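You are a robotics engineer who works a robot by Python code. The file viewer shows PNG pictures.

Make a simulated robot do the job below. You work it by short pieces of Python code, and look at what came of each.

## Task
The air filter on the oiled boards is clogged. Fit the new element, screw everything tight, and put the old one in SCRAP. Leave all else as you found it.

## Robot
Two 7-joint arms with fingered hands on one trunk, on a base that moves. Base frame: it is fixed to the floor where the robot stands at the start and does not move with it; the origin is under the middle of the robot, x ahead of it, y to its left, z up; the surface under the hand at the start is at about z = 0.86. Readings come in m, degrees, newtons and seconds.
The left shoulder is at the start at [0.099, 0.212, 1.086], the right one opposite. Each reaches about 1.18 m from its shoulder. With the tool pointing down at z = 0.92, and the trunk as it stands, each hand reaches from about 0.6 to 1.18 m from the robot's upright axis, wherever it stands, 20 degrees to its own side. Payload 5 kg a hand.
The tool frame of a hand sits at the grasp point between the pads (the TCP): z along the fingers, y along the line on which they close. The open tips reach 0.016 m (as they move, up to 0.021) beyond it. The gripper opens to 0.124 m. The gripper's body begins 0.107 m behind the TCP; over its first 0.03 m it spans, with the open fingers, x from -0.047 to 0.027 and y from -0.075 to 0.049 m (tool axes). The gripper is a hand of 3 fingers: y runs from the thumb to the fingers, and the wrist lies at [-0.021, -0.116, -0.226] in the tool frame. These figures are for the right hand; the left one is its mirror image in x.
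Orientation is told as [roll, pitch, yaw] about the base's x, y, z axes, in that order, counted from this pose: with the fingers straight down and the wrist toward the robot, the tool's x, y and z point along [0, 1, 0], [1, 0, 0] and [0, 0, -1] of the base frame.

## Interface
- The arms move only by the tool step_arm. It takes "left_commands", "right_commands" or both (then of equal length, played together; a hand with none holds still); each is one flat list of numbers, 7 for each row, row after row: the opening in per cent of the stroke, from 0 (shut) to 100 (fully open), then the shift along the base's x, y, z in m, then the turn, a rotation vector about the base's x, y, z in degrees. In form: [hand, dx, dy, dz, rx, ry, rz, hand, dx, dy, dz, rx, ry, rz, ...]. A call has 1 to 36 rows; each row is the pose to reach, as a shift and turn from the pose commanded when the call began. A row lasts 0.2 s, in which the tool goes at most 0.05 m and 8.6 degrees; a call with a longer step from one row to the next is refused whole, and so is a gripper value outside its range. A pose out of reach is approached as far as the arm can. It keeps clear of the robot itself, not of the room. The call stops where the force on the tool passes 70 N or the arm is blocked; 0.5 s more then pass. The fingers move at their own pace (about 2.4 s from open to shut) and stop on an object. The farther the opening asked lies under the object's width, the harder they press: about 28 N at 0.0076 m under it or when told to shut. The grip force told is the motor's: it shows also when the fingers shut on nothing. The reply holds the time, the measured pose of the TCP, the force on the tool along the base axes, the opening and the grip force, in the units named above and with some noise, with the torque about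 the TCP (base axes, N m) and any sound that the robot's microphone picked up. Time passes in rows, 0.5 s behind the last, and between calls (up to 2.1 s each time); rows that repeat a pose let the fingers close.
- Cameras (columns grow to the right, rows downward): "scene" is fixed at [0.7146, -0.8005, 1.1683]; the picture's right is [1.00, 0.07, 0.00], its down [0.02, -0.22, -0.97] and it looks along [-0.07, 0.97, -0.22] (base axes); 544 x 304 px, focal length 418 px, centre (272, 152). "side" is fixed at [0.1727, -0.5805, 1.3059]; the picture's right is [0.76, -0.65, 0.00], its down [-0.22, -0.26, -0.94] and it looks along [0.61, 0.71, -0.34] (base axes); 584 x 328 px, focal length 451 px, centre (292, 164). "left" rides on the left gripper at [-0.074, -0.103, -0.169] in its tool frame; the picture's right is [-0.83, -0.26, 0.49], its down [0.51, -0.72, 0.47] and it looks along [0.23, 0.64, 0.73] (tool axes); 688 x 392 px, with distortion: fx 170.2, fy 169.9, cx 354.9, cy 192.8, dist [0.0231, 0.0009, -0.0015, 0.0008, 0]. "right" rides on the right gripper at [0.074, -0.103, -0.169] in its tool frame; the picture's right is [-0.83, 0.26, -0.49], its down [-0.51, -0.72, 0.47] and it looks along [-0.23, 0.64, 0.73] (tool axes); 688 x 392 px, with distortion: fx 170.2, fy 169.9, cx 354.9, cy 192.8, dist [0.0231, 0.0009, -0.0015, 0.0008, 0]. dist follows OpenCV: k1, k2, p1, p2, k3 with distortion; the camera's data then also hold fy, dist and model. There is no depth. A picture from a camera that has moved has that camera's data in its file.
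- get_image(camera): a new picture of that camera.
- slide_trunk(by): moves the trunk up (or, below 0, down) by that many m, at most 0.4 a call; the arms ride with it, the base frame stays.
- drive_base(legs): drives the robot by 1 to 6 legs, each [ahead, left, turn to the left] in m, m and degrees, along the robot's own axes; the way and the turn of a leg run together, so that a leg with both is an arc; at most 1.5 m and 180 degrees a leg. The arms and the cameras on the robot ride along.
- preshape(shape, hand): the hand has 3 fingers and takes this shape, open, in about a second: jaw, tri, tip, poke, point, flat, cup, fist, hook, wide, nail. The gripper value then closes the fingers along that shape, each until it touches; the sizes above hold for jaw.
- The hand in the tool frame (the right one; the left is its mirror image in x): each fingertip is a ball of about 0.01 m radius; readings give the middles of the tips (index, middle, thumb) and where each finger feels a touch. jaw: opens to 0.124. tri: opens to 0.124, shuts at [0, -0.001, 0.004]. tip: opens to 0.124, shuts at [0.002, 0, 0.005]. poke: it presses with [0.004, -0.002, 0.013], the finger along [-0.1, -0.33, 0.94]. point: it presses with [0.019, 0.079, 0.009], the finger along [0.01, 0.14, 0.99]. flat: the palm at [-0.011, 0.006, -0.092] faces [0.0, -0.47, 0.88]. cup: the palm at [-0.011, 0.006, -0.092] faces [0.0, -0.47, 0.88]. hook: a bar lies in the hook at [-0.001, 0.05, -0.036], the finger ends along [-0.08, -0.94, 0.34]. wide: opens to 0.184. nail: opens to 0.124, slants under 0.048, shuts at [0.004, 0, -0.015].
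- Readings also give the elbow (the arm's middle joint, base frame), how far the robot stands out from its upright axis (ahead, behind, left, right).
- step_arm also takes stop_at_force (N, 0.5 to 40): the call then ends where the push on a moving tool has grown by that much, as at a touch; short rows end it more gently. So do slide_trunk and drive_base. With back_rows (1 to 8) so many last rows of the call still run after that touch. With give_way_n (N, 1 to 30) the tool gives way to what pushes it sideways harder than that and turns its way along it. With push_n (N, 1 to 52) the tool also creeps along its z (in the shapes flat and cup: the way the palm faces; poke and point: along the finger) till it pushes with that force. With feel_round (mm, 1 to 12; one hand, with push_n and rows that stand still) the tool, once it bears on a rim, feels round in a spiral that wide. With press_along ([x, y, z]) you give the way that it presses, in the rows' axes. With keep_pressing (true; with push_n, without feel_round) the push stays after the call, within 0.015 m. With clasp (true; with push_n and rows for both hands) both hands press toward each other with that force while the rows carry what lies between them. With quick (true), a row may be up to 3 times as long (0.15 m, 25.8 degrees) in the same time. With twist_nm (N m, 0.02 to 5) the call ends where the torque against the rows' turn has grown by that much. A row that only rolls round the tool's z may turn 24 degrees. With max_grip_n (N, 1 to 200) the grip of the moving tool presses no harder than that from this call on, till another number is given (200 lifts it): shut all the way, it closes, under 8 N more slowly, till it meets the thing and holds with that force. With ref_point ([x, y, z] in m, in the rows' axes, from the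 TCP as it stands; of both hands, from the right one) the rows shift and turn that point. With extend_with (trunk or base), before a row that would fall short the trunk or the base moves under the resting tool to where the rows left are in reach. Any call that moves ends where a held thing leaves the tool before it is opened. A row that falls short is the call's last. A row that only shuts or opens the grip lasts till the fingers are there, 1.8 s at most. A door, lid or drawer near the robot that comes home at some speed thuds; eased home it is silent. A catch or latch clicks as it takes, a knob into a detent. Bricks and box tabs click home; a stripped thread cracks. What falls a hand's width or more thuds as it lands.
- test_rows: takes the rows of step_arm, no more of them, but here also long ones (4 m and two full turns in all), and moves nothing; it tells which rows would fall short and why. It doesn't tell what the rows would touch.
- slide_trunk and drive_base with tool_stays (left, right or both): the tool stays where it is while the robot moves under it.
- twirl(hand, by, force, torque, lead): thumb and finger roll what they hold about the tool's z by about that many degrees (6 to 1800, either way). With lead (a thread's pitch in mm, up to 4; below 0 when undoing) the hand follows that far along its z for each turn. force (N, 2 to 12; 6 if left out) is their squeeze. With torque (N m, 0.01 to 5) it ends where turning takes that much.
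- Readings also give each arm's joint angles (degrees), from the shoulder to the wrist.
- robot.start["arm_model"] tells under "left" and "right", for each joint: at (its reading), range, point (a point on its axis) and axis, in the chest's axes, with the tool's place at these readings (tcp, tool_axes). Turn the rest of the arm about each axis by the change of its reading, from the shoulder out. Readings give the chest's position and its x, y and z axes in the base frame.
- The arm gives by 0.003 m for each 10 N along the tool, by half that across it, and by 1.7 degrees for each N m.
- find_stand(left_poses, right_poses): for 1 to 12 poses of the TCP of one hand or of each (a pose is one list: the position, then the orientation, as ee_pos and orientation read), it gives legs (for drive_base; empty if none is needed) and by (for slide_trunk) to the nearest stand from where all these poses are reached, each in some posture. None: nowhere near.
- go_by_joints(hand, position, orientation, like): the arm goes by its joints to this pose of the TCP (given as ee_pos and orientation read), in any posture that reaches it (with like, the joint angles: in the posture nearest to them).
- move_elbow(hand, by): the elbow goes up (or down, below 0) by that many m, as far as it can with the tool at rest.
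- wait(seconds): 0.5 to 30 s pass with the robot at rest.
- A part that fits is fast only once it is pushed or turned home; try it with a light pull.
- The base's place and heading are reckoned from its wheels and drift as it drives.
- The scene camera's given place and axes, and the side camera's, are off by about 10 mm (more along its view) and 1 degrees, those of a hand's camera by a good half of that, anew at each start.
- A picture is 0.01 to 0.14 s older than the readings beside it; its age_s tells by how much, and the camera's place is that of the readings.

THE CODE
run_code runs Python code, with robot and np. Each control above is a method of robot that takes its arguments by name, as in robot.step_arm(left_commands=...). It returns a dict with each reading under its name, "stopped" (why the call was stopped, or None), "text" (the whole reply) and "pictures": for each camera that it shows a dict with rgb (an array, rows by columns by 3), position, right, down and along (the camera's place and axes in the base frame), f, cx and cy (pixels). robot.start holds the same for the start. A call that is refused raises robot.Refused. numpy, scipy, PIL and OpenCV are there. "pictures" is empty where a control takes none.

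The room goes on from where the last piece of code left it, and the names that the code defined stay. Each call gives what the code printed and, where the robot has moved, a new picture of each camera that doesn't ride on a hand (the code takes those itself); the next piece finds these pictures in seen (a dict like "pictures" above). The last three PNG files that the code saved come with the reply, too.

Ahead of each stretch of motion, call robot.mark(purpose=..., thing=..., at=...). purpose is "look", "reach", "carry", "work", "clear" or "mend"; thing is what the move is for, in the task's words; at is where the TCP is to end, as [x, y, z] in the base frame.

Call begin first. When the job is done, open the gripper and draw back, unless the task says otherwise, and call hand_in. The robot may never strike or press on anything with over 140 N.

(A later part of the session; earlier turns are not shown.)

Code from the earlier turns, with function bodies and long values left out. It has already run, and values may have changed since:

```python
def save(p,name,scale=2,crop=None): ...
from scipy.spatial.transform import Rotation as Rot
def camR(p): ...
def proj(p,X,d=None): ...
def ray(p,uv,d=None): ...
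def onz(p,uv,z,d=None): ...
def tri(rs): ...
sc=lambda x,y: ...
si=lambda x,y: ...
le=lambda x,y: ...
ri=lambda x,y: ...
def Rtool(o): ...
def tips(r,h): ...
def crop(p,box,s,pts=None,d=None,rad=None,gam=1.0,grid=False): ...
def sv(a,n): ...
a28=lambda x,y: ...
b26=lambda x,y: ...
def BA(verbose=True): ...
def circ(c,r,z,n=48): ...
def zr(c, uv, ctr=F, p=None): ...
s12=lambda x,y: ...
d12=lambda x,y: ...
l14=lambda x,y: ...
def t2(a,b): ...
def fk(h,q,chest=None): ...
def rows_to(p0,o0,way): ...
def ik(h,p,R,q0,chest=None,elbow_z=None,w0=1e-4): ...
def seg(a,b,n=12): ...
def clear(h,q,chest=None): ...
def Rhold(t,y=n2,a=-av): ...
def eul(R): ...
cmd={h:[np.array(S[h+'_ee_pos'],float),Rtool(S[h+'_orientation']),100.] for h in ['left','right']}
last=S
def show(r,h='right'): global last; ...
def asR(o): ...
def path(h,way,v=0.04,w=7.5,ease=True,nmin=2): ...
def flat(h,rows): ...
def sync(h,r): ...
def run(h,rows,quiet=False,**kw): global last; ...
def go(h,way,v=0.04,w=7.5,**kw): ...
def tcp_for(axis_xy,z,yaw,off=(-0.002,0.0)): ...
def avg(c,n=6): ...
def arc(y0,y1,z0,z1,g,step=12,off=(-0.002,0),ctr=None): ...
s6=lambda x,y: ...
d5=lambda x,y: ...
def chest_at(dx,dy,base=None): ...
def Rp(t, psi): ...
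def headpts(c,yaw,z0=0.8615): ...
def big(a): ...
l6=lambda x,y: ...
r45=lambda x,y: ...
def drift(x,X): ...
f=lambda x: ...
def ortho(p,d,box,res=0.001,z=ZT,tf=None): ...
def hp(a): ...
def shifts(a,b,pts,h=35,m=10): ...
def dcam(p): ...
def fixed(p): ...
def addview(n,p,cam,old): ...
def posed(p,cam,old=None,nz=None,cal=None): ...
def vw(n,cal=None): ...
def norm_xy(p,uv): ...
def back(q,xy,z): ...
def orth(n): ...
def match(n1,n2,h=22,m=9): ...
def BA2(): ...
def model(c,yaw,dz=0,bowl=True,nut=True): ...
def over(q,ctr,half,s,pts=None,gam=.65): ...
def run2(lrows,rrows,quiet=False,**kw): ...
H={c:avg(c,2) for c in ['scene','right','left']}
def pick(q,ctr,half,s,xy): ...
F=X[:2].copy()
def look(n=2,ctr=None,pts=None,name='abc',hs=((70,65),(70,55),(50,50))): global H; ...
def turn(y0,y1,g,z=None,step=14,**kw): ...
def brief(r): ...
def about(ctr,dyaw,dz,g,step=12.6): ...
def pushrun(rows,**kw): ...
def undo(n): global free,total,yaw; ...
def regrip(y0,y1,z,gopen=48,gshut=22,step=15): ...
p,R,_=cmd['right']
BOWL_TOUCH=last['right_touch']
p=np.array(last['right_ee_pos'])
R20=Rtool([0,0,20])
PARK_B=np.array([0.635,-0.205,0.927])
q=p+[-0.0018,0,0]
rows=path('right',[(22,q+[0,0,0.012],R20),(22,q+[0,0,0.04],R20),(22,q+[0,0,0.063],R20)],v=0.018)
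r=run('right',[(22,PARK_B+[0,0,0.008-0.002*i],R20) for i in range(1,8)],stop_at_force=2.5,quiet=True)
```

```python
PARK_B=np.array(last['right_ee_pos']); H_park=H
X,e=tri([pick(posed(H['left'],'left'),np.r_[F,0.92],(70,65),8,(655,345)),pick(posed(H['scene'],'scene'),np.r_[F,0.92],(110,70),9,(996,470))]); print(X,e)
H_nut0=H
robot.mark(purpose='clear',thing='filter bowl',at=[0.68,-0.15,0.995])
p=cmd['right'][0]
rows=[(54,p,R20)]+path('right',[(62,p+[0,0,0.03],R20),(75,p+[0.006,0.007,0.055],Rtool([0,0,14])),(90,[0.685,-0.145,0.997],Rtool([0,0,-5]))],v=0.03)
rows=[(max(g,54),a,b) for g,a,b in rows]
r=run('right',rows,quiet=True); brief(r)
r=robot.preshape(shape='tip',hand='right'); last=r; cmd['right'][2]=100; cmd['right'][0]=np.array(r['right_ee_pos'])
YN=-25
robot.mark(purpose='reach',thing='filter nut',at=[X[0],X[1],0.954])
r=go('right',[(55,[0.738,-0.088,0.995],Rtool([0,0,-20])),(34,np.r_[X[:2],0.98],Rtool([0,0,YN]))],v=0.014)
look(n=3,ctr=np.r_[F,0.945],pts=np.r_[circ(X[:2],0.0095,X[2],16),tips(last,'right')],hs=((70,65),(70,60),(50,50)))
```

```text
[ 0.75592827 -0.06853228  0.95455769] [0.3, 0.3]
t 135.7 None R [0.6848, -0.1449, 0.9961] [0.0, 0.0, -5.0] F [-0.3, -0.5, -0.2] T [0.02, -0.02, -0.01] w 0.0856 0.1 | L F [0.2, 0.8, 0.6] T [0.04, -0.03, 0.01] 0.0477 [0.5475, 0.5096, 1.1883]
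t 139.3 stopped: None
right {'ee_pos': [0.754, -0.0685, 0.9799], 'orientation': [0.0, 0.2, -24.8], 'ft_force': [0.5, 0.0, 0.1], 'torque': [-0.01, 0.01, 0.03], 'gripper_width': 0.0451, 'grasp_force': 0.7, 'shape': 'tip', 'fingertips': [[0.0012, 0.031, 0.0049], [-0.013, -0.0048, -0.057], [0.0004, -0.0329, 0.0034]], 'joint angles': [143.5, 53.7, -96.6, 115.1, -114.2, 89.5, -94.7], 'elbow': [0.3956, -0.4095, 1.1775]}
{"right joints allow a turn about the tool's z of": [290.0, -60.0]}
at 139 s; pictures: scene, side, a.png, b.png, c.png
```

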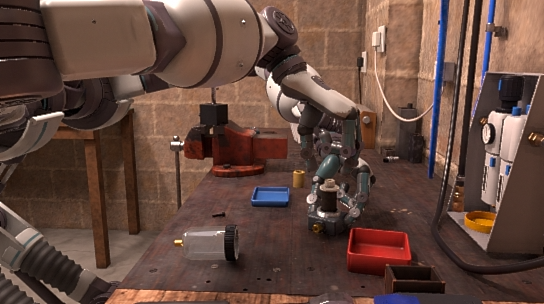

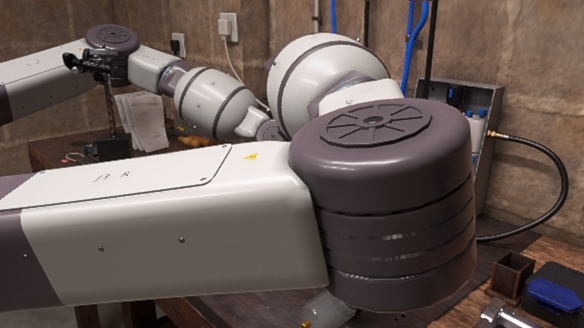

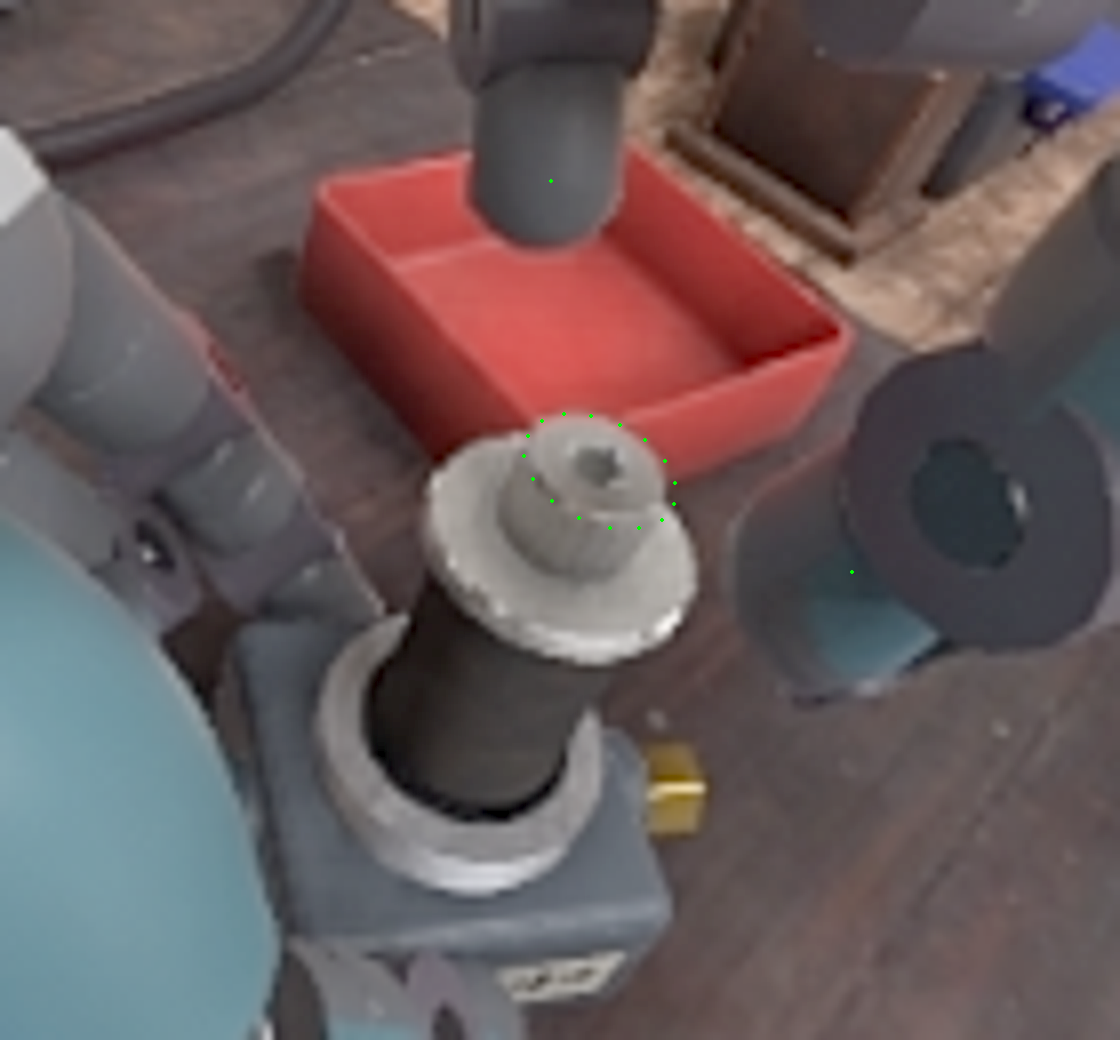

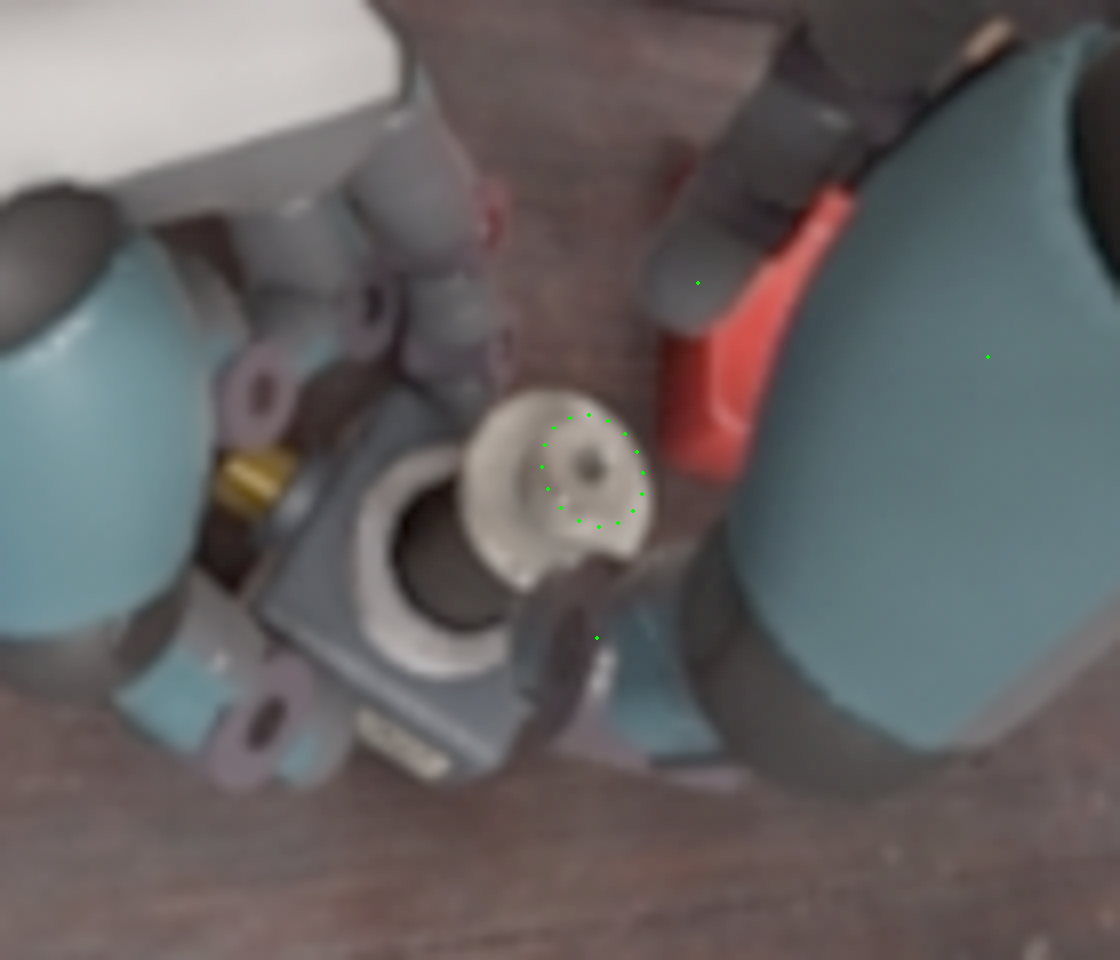

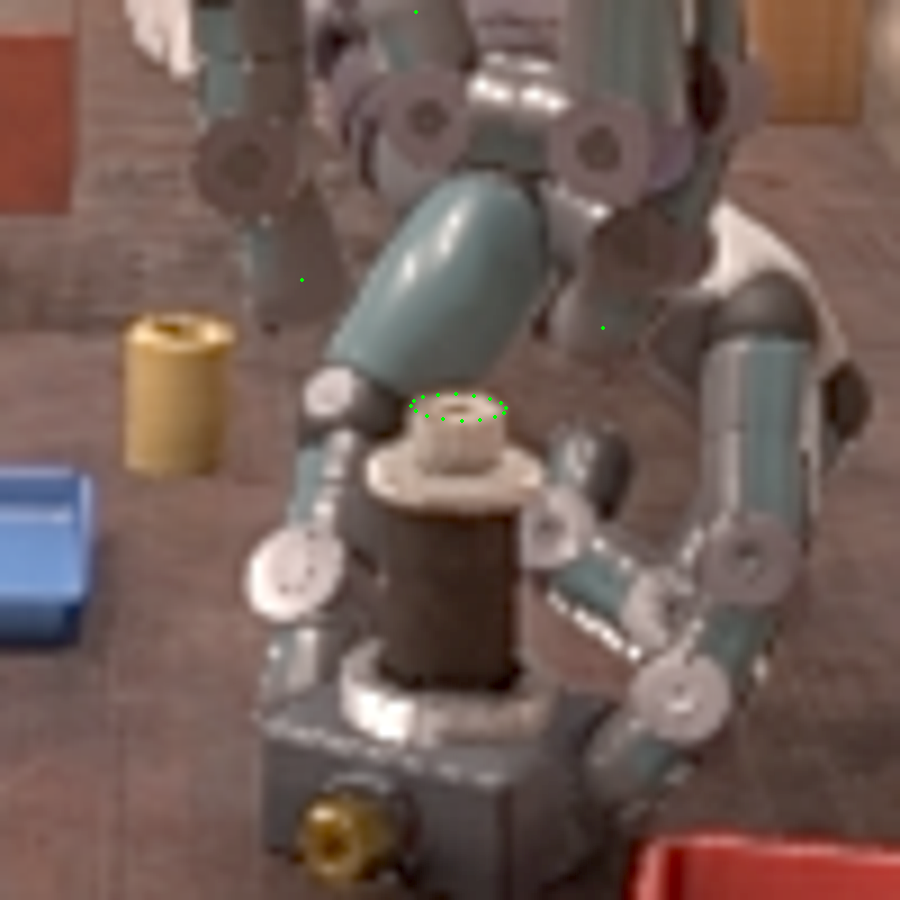

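```python
def hold(h,g,n=1): return [(g,cmd[h][0].copy(),cmd[h][1].copy())]*n
def resync(h,w=1.0): cmd[h][0]=(1-w)*cmd[h][0]+w*np.array(last[h+'_ee_pos'])
X,e=tri([pick(posed(H['left'],'left'),np.r_[F,0.945],(70,65),8,(596,466)),pick(posed(H['right'],'right'),np.r_[F,0.945],(70,60),8,(590,467)),pick(posed(H['scene'],'scene'),np.r_[F,0.945],(50,50),9,(459,409))]); print(X,e)
F=X[:2].copy(); OFFN=(0.001,-0.0007); resync('right')
PN=tcp_for(F,0.9565,YN,OFFN)
r=go('right',[(26,PN,Rtool([0,0,YN]))],v=0.007,stop_at_force=3)
look(n=2,ctr=np.r_[F,0.945],pts=None,hs=((60,55),(60,55),(45,45)))
```

```text
[ 0.75636302 -0.06849064  0.95416213] [0.3, 0.2, 0.2]
t 140.8 stopped: None
right {'ee_pos': [0.7557, -0.0686, 0.9569], 'orientation': [0.0, 0.2, -24.8], 'ft_force': [0.2, 0.2, 0.0], 'torque': [0.02, 0.0, -0.02], 'gripper_width': 0.0302, 'grasp_force': 0.0, 'shape': 'tip', 'fingertips': [[0.0007, 0.0259, 0.0058], [-0.013, -0.0048, -0.057], [-0.0003, -0.0274, 0.0035]], 'joint angles': [141.6, 53.9, -97.2, 115.5, -116.2, 88.3, -93.9], 'elbow': [0.4001, -0.4104, 1.1697]}
{"right joints allow a turn about the tool's z of": [290.0, -60.0]}
at 141 s; pictures: scene, side, a.png, b.png, c.png
```

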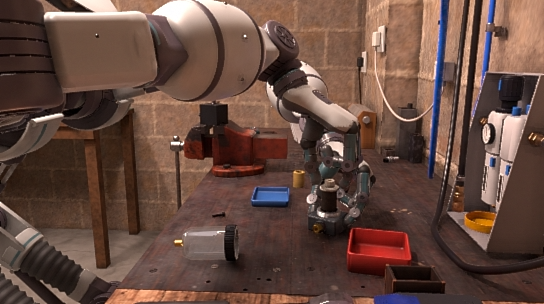

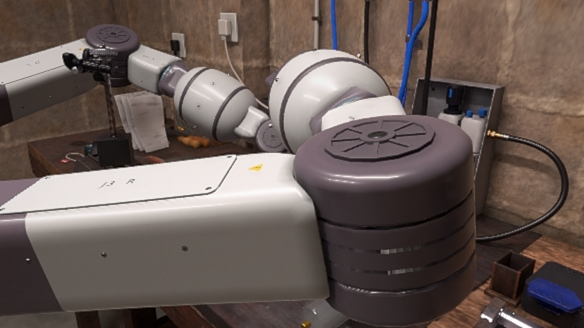

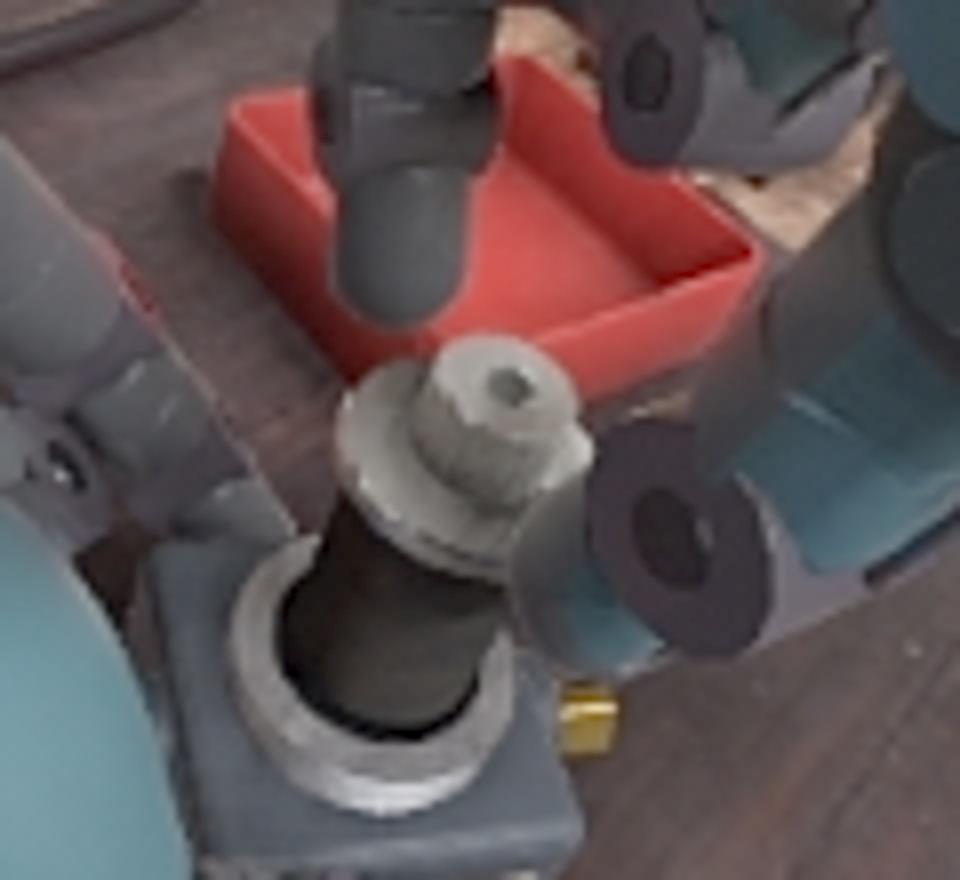

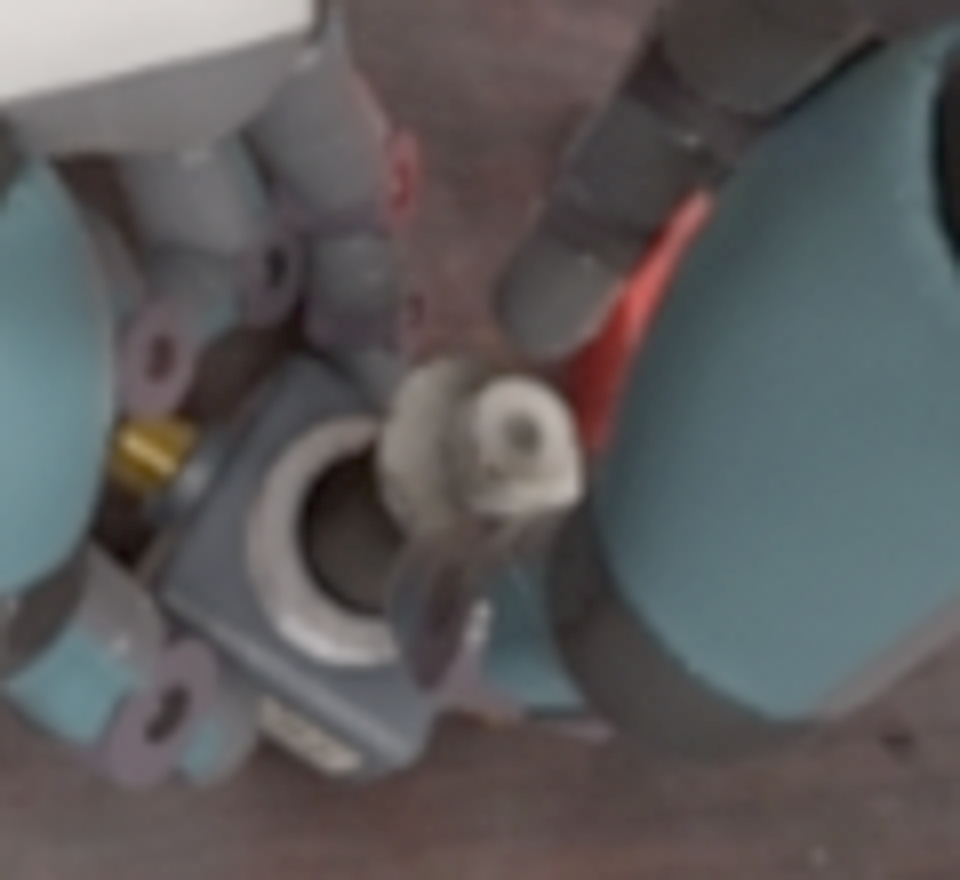

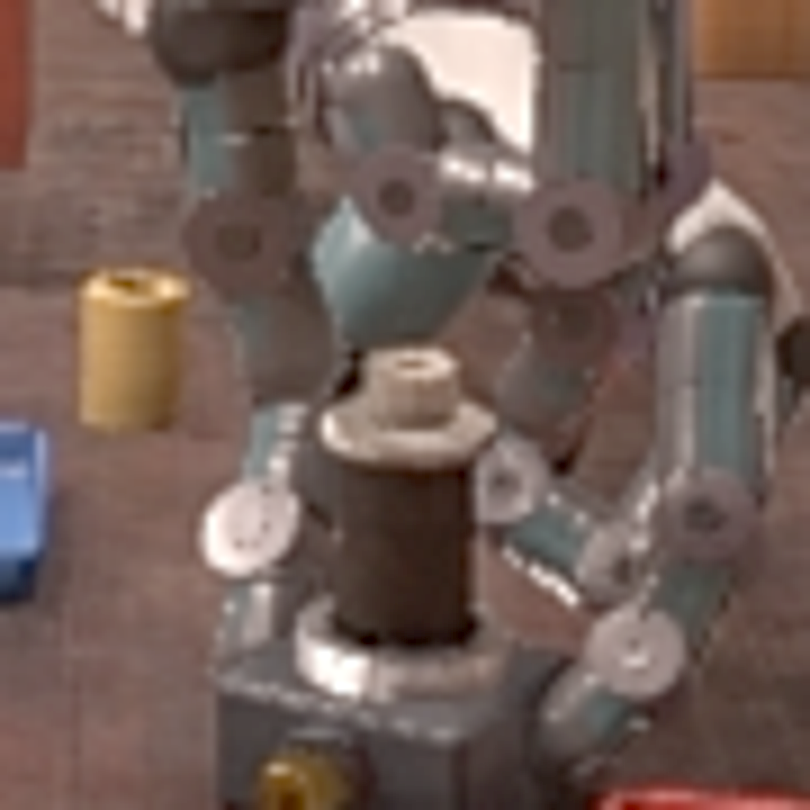

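```python
robot.mark(purpose='work',thing='filter nut',at=(PN+[0,0,0.003]).tolist())
H_n0=H
r=robot.twirl(hand='right',by=-720,force=10,lead=-1.0); show(r); print(r['text'][:400]); brief(r)
look(n=2,ctr=np.r_[F,0.945],pts=None,hs=((60,55),(60,55),(45,45)))
```

```text
t 204.6 stopped: None
right {'ee_pos': [0.755, -0.0696, 0.9594], 'orientation': [0.9, 0.0, 15.8], 'ft_force': [0.4, -0.3, -0.1], 'mean force': [0.03, 0.31, 3.58], 'torque': [-0.04, -0.02, -0.01], 'gripper_width': 0.0886, 'grasp_force': 0.1, 'shape': 'tip', 'fingertips': [[-0.0001, 0.0526, 0.0045], [-0.013, -0.0048, -0.057], [0.0009, -0.0561, 0.0037]], 'joint angles': [151.4, 60.5, -108.6, 113.3, -100.6, 58.6, -137.9], 'elbow': [0.345, -0.4442, 1.1884]}
{'fingers rolled': -580.0, 'strokes': 4}
clock: 204.6
left_ee_pos: [0.7629, -0.0595, 0.8819]
left_orientation: [-46.1, 0.1, -30.0]
left_ft_force: [0.6, -0.1, 0.5]
left_mean force: [-0.19, -0.65, -0.03]
left_torque: [0.01, -0.03, 0.04]
left_gripper_width: 0.0474
left_grasp_force: 28.2
left_shape: tip
left_fingertips: [[0.0003, 0.0342, 0.0052], [0.0128, -0.0025, -0.0704], [0.0001, -0.0371, 0.0042]]
left_touch: [[0.0004, 0.0283, 0.0048], -,
t 204.6 None R [0.755, -0.0696, 0.9594] [0.9, 0.0, 15.8] F [0.4, -0.3, -0.1] T [-0.04, -0.02, -0.01] w 0.0886 0.1 | L F [0.6, -0.1, 0.5] T [0.01, -0.03, 0.04] 0.0474 [0.548, 0.5112, 1.187]
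    {'fingers rolled': -580.0, 'strokes': 4}
at 205 s; pictures: scene, side, a.png, b.png, c.png
```

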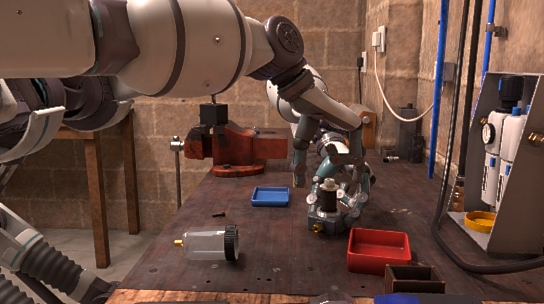

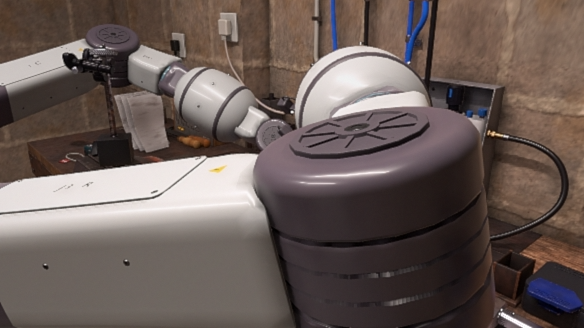

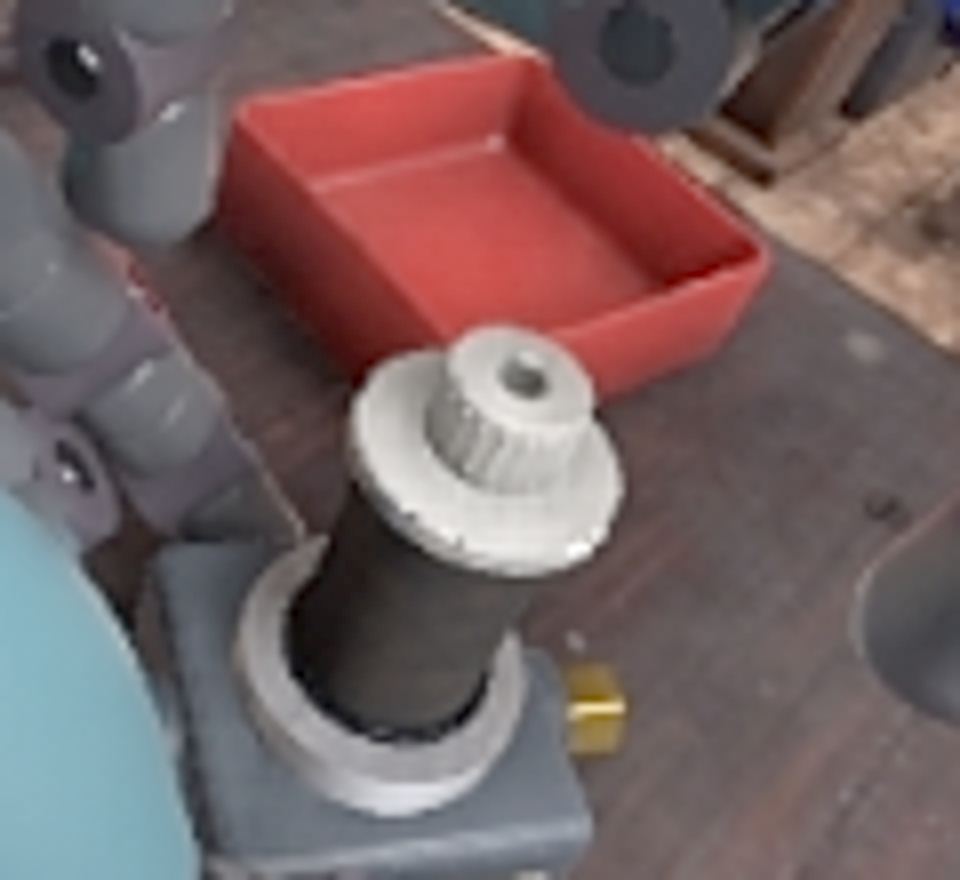

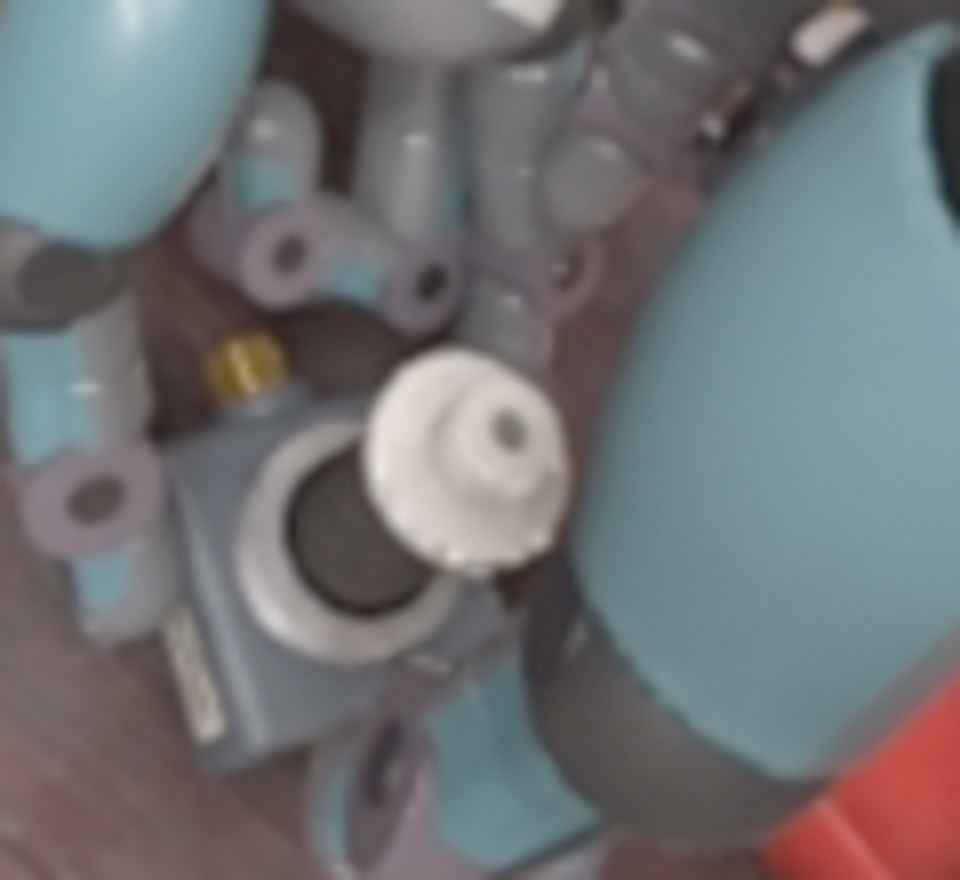

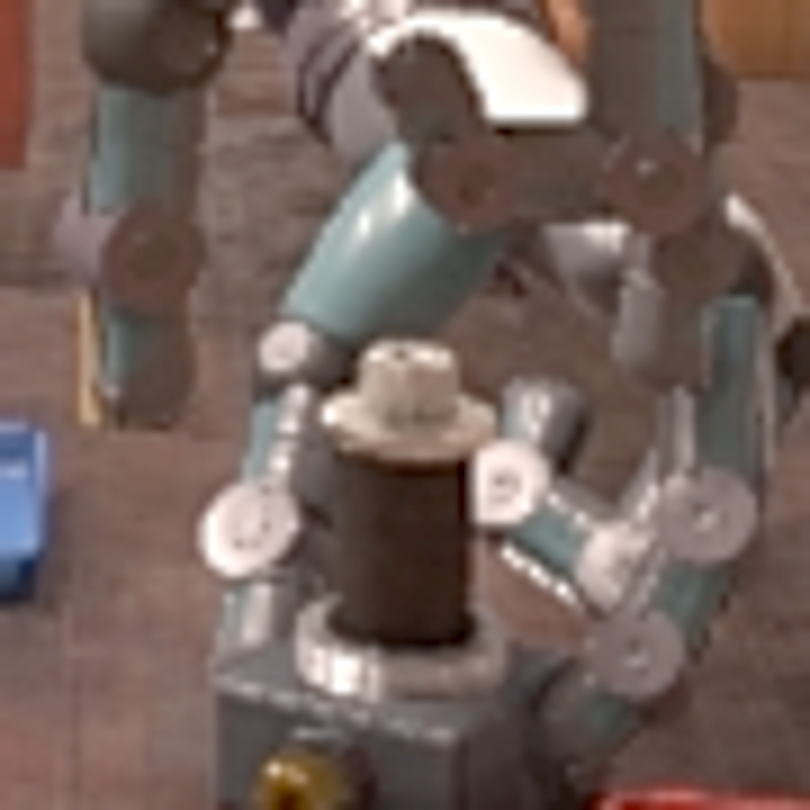

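```python
print(r['text'])
X,e=tri([pick(posed(H['left'],'left'),np.r_[F,0.945],(60,55),8,(523,376)),pick(posed(H['right'],'right'),np.r_[F,0.945],(60,55),8,(508,428)),pick(posed(H['scene'],'scene'),np.r_[F,0.945],(45,45),9,(410,356))]); print(X,e)
X0,e=tri([pick(posed(H_n0['left'],'left'),np.r_[F,0.945],(60,55),8,(508,386)),pick(posed(H_n0['right'],'right'),np.r_[F,0.945],(60,55),8,(521,433)),pick(posed(H_n0['scene'],'scene'),np.r_[F,0.945],(45,45),9,(413,363))]); print(X0,e)
save(H['right'],'a.png',2); save(H['left'],'b.png',2)
```

```text
clock: 204.6
left_ee_pos: [0.7629, -0.0595, 0.8819]
left_orientation: [-46.1, 0.1, -30.0]
left_ft_force: [0.6, -0.1, 0.5]
left_mean force: [-0.19, -0.65, -0.03]
left_torque: [0.01, -0.03, 0.04]
left_gripper_width: 0.0474
left_grasp_force: 28.2
left_shape: tip
left_fingertips: [[0.0003, 0.0342, 0.0052], [0.0128, -0.0025, -0.0704], [0.0001, -0.0371, 0.0042]]
left_touch: [[0.0004, 0.0283, 0.0048], -, [-0.0003, -0.0303, 0.0043]]
left_joint angles: [141.0, 19.7, -118.4, 91.6, 136.8, -12.9, 23.7]
left_elbow: [0.548, 0.5112, 1.187]
right_ee_pos: [0.755, -0.0696, 0.9594]
right_orientation: [0.9, 0.0, 15.8]
right_ft_force: [0.4, -0.3, -0.1]
right_mean force: [0.03, 0.31, 3.58]
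right_torque: [-0.04, -0.02, -0.01]
right_gripper_width: 0.0886
right_grasp_force: 0.1
right_shape: tip
right_fingertips: [[-0.0001, 0.0526, 0.0045], [-0.013, -0.0048, -0.057], [0.0009, -0.0561, 0.0037]]
right_joint angles: [151.4, 60.5, -108.6, 113.3, -100.6, 58.6, -137.9]
right_elbow: [0.345, -0.4442, 1.1884]
trunk travel left (down, up): [-0.274, 0.289]
robot x, y, heading: [0.0012, 0.1643, 0.2]
stands out: [0.857, 0.297, 0.433, 0.699]
chest position: [0.0836, 0.1683, 1.0973]
chest axes: [[0.8071, -0.0002, -0.5904], [0.0003, 1.0, 0.0001], [0.5904, -0.0002, 0.8071]]
fingers rolled: -580.0
strokes: 4
[ 0.7554705  -0.06872153  0.9558929 ] [0.9, 0.7, 0.2]
[ 0.75603451 -0.06927156  0.9543376 ] [0.6, 0.6, 0.1]
at 205 s; pictures: a.png, b.png
```

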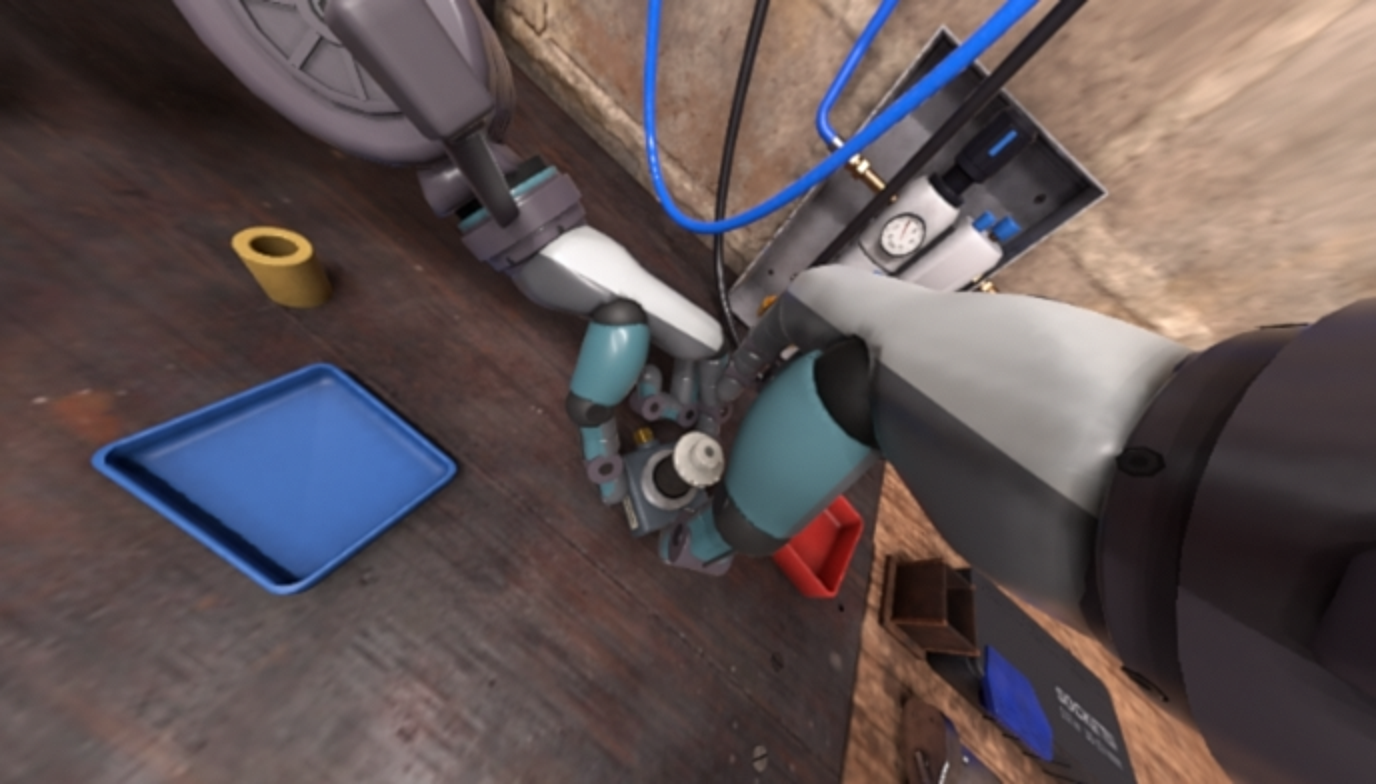

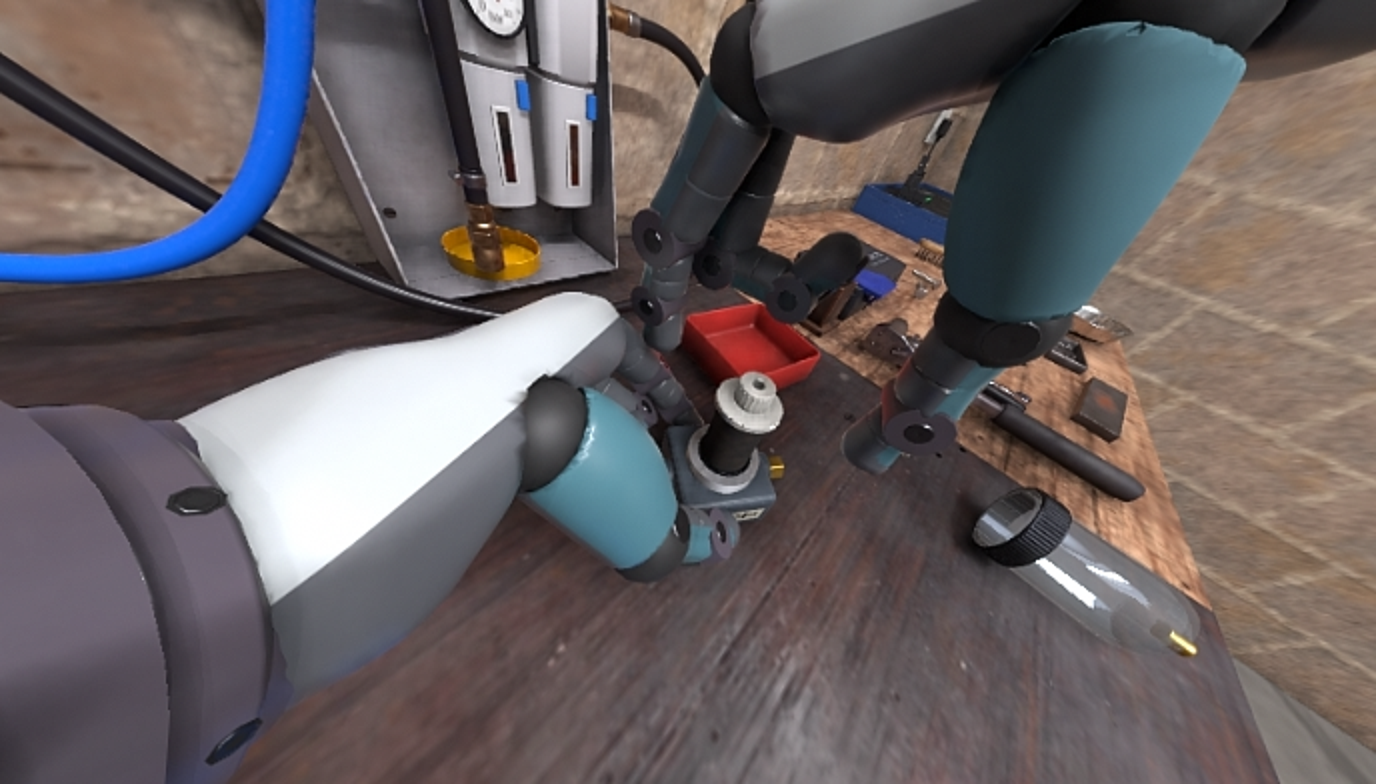

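```python
sync('right',last); cmd['right'][2]=72
F=np.array([0.7557,-0.0689]); ZN=0.958
for ys in [range(10,-141,-15),range(15,61,5)]:
    t=robot.test_rows(right_commands=flat('right',[(20,tcp_for(F,ZN,y,OFFN),Rtool([0,0,y])) for y in ys])); print(list(ys),t['text'])
q=np.array(last['right_joint angles'])
for y in range(10,-141,-15):
    q,e=ik('right',tcp_for(F,ZN,y,OFFN),Rtool([0,0,y]),q,last,w0=3e-3); pts=fk('right',q,last)[0]; print(y,q.round(0),round(e,4),pts[3].round(2),pts[5].round(2))
```

```text
[10, -5, -20, -35, -50, -65, -80, -95, -110, -125, -140] every row is in reach
right fingertips at the last pose, as now bent (base frame): [[0.715, -0.102, 0.952], [0.75, -0.055, 1.014], [0.798, -0.032, 0.953]]
[15, 20, 25, 30, 35, 40, 45, 50, 55, 60] right hand would fall short: row 7, 8, 9, 10 (row 7: joint 7 at its end (1 is at the shoulder); short by 0.001 m and 5.0 degrees; another posture of the arm reaches the last pose; with extend_with the robot looks for a place from which the rows are in reach)
right fingertips at the last pose, as now bent (base frame): [[0.784, -0.022, 0.952], [0.767, -0.078, 1.014], [0.73, -0.116, 0.953]]
10 [ 152.   60. -109.  114. -105.   62. -130.] 0.0 [ 0.35 -0.44  1.19] [ 0.65 -0.11  1.18]
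-5 [ 153.   57. -110.  116. -110.   70. -112.] 0.0 [ 0.36 -0.43  1.2 ] [ 0.64 -0.08  1.18]
-20 [ 153.   54. -111.  116. -112.   79.  -96.] 0.0 [ 0.38 -0.41  1.21] [ 0.64 -0.05  1.18]
-35 [ 153.   50. -111.  115. -111.   88.  -81.] 0.0 [ 0.4  -0.39  1.23] [ 0.65 -0.02  1.18]
-50 [ 153.   46. -111.  112. -108.   96.  -68.] 0.0 [ 0.42 -0.36  1.24] [0.66 0.   1.18]
-65 [ 152.   42. -112.  108. -103.  103.  -55.] 0.0 [ 0.44 -0.34  1.24] [0.69 0.03 1.18]
-80 [ 151.   39. -111.  103.  -97.  109.  -43.] 0.0 [ 0.46 -0.32  1.24] [0.71 0.04 1.18]
-95 [ 150.   36. -111.   98.  -90.  114.  -31.] 0.0 [ 0.47 -0.3   1.24] [0.74 0.05 1.18]
-110 [ 151.   34. -115.   93.  -81.  115.  -19.] 0.0 [ 0.48 -0.28  1.25] [0.77 0.05 1.18]
-125 [ 153.   31. -118.   87.  -71.  115.   -7.] 0.0 [ 0.49 -0.26  1.26] [0.8  0.04 1.18]
-140 [ 152.   30. -120.   83.  -62.  115.    4.] 0.0 [ 0.49 -0.26  1.26] [0.83 0.02 1.18]
at 205 s; pictures: scene, side
```

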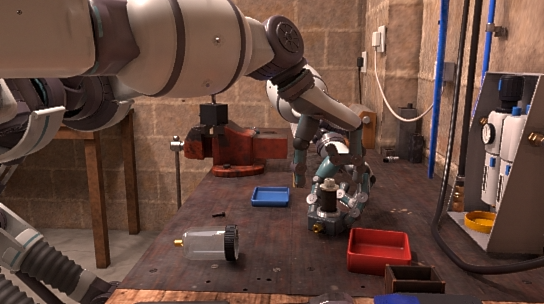

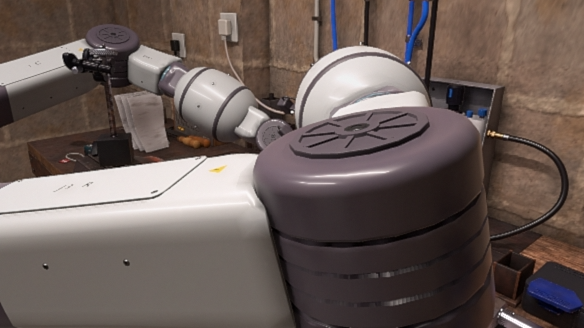

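```python
def swing(y0,y1,z,g,off,step=17):
    p,R,_=cmd['right']; a=arc(y0,y1,p[2],z,g,step=step,off=off); e=p-tcp_for(F,p[2],y0,off); n=len(a)
    dR=Rot.from_matrix(R@Rtool([0,0,y0]).T).as_rotvec()
    return [(g,q+e*(1-(i+1)/n),Rot.from_rotvec(dR*(1-(i+1)/n)).as_matrix()@Q) for i,(g,q,Q) in enumerate(a)]
GO=19; ntot=580
rows=swing(15.8,-30,ZN,GO,OFFN,step=7.5); rows+=arc(-30,-105,ZN,ZN,GO,step=15,off=OFFN); rows+=[(0,rows[-1][1],rows[-1][2])]
r=run('right',rows,max_grip_n=12); brief(r)
H1={c:avg(c,1) for c in ['scene','left','right']}
sv(crop(H1['scene'],(230,30,430,250),5,gam=.7),'a.png'); save(H1['right'],'b.png',2)
sv(over(posed(H1['left'],'left'),np.r_[F,0.945],(60,55),8),'c.png')
```

```text
t 208.7 stopped: None
right {'ee_pos': [0.7549, -0.0685, 0.9569], 'orientation': [0.0, -0.2, -104.8], 'ft_force': [0.0, -1.5, 0.6], 'torque': [-0.11, 0.0, 0.03], 'gripper_width': 0.015, 'grasp_force': 11.9, 'shape': 'tip', 'fingertips': [[0.0024, 0.0175, 0.0046], [-0.0119, -0.0035, -0.065], [0.0005, -0.0169, 0.0037]], 'touch': [[-0.0005, 0.0138, 0.0108], None, [-0.0002, -0.0078, 0.0027]], 'joint angles': [153.5, 33.1, -117.3, 94.3, -81.9, 112.2, -23.1], 'elbow': [0.4804, -0.2786, 1.2605]}
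{"right joints allow a turn about the tool's z of": [210.0, -140.0]}
t 208.7 None R [0.7549, -0.0685, 0.9569] [0.0, -0.2, -104.8] F [0.0, -1.5, 0.6] T [-0.11, 0.0, 0.03] w 0.015 11.9 | L F [0.3, 0.8, -0.4] T [0.02, 0.0, -0.01] 0.0478 [0.5475, 0.5116, 1.1874]
at 209 s; pictures: scene, side, a.png, b.png, c.png
```

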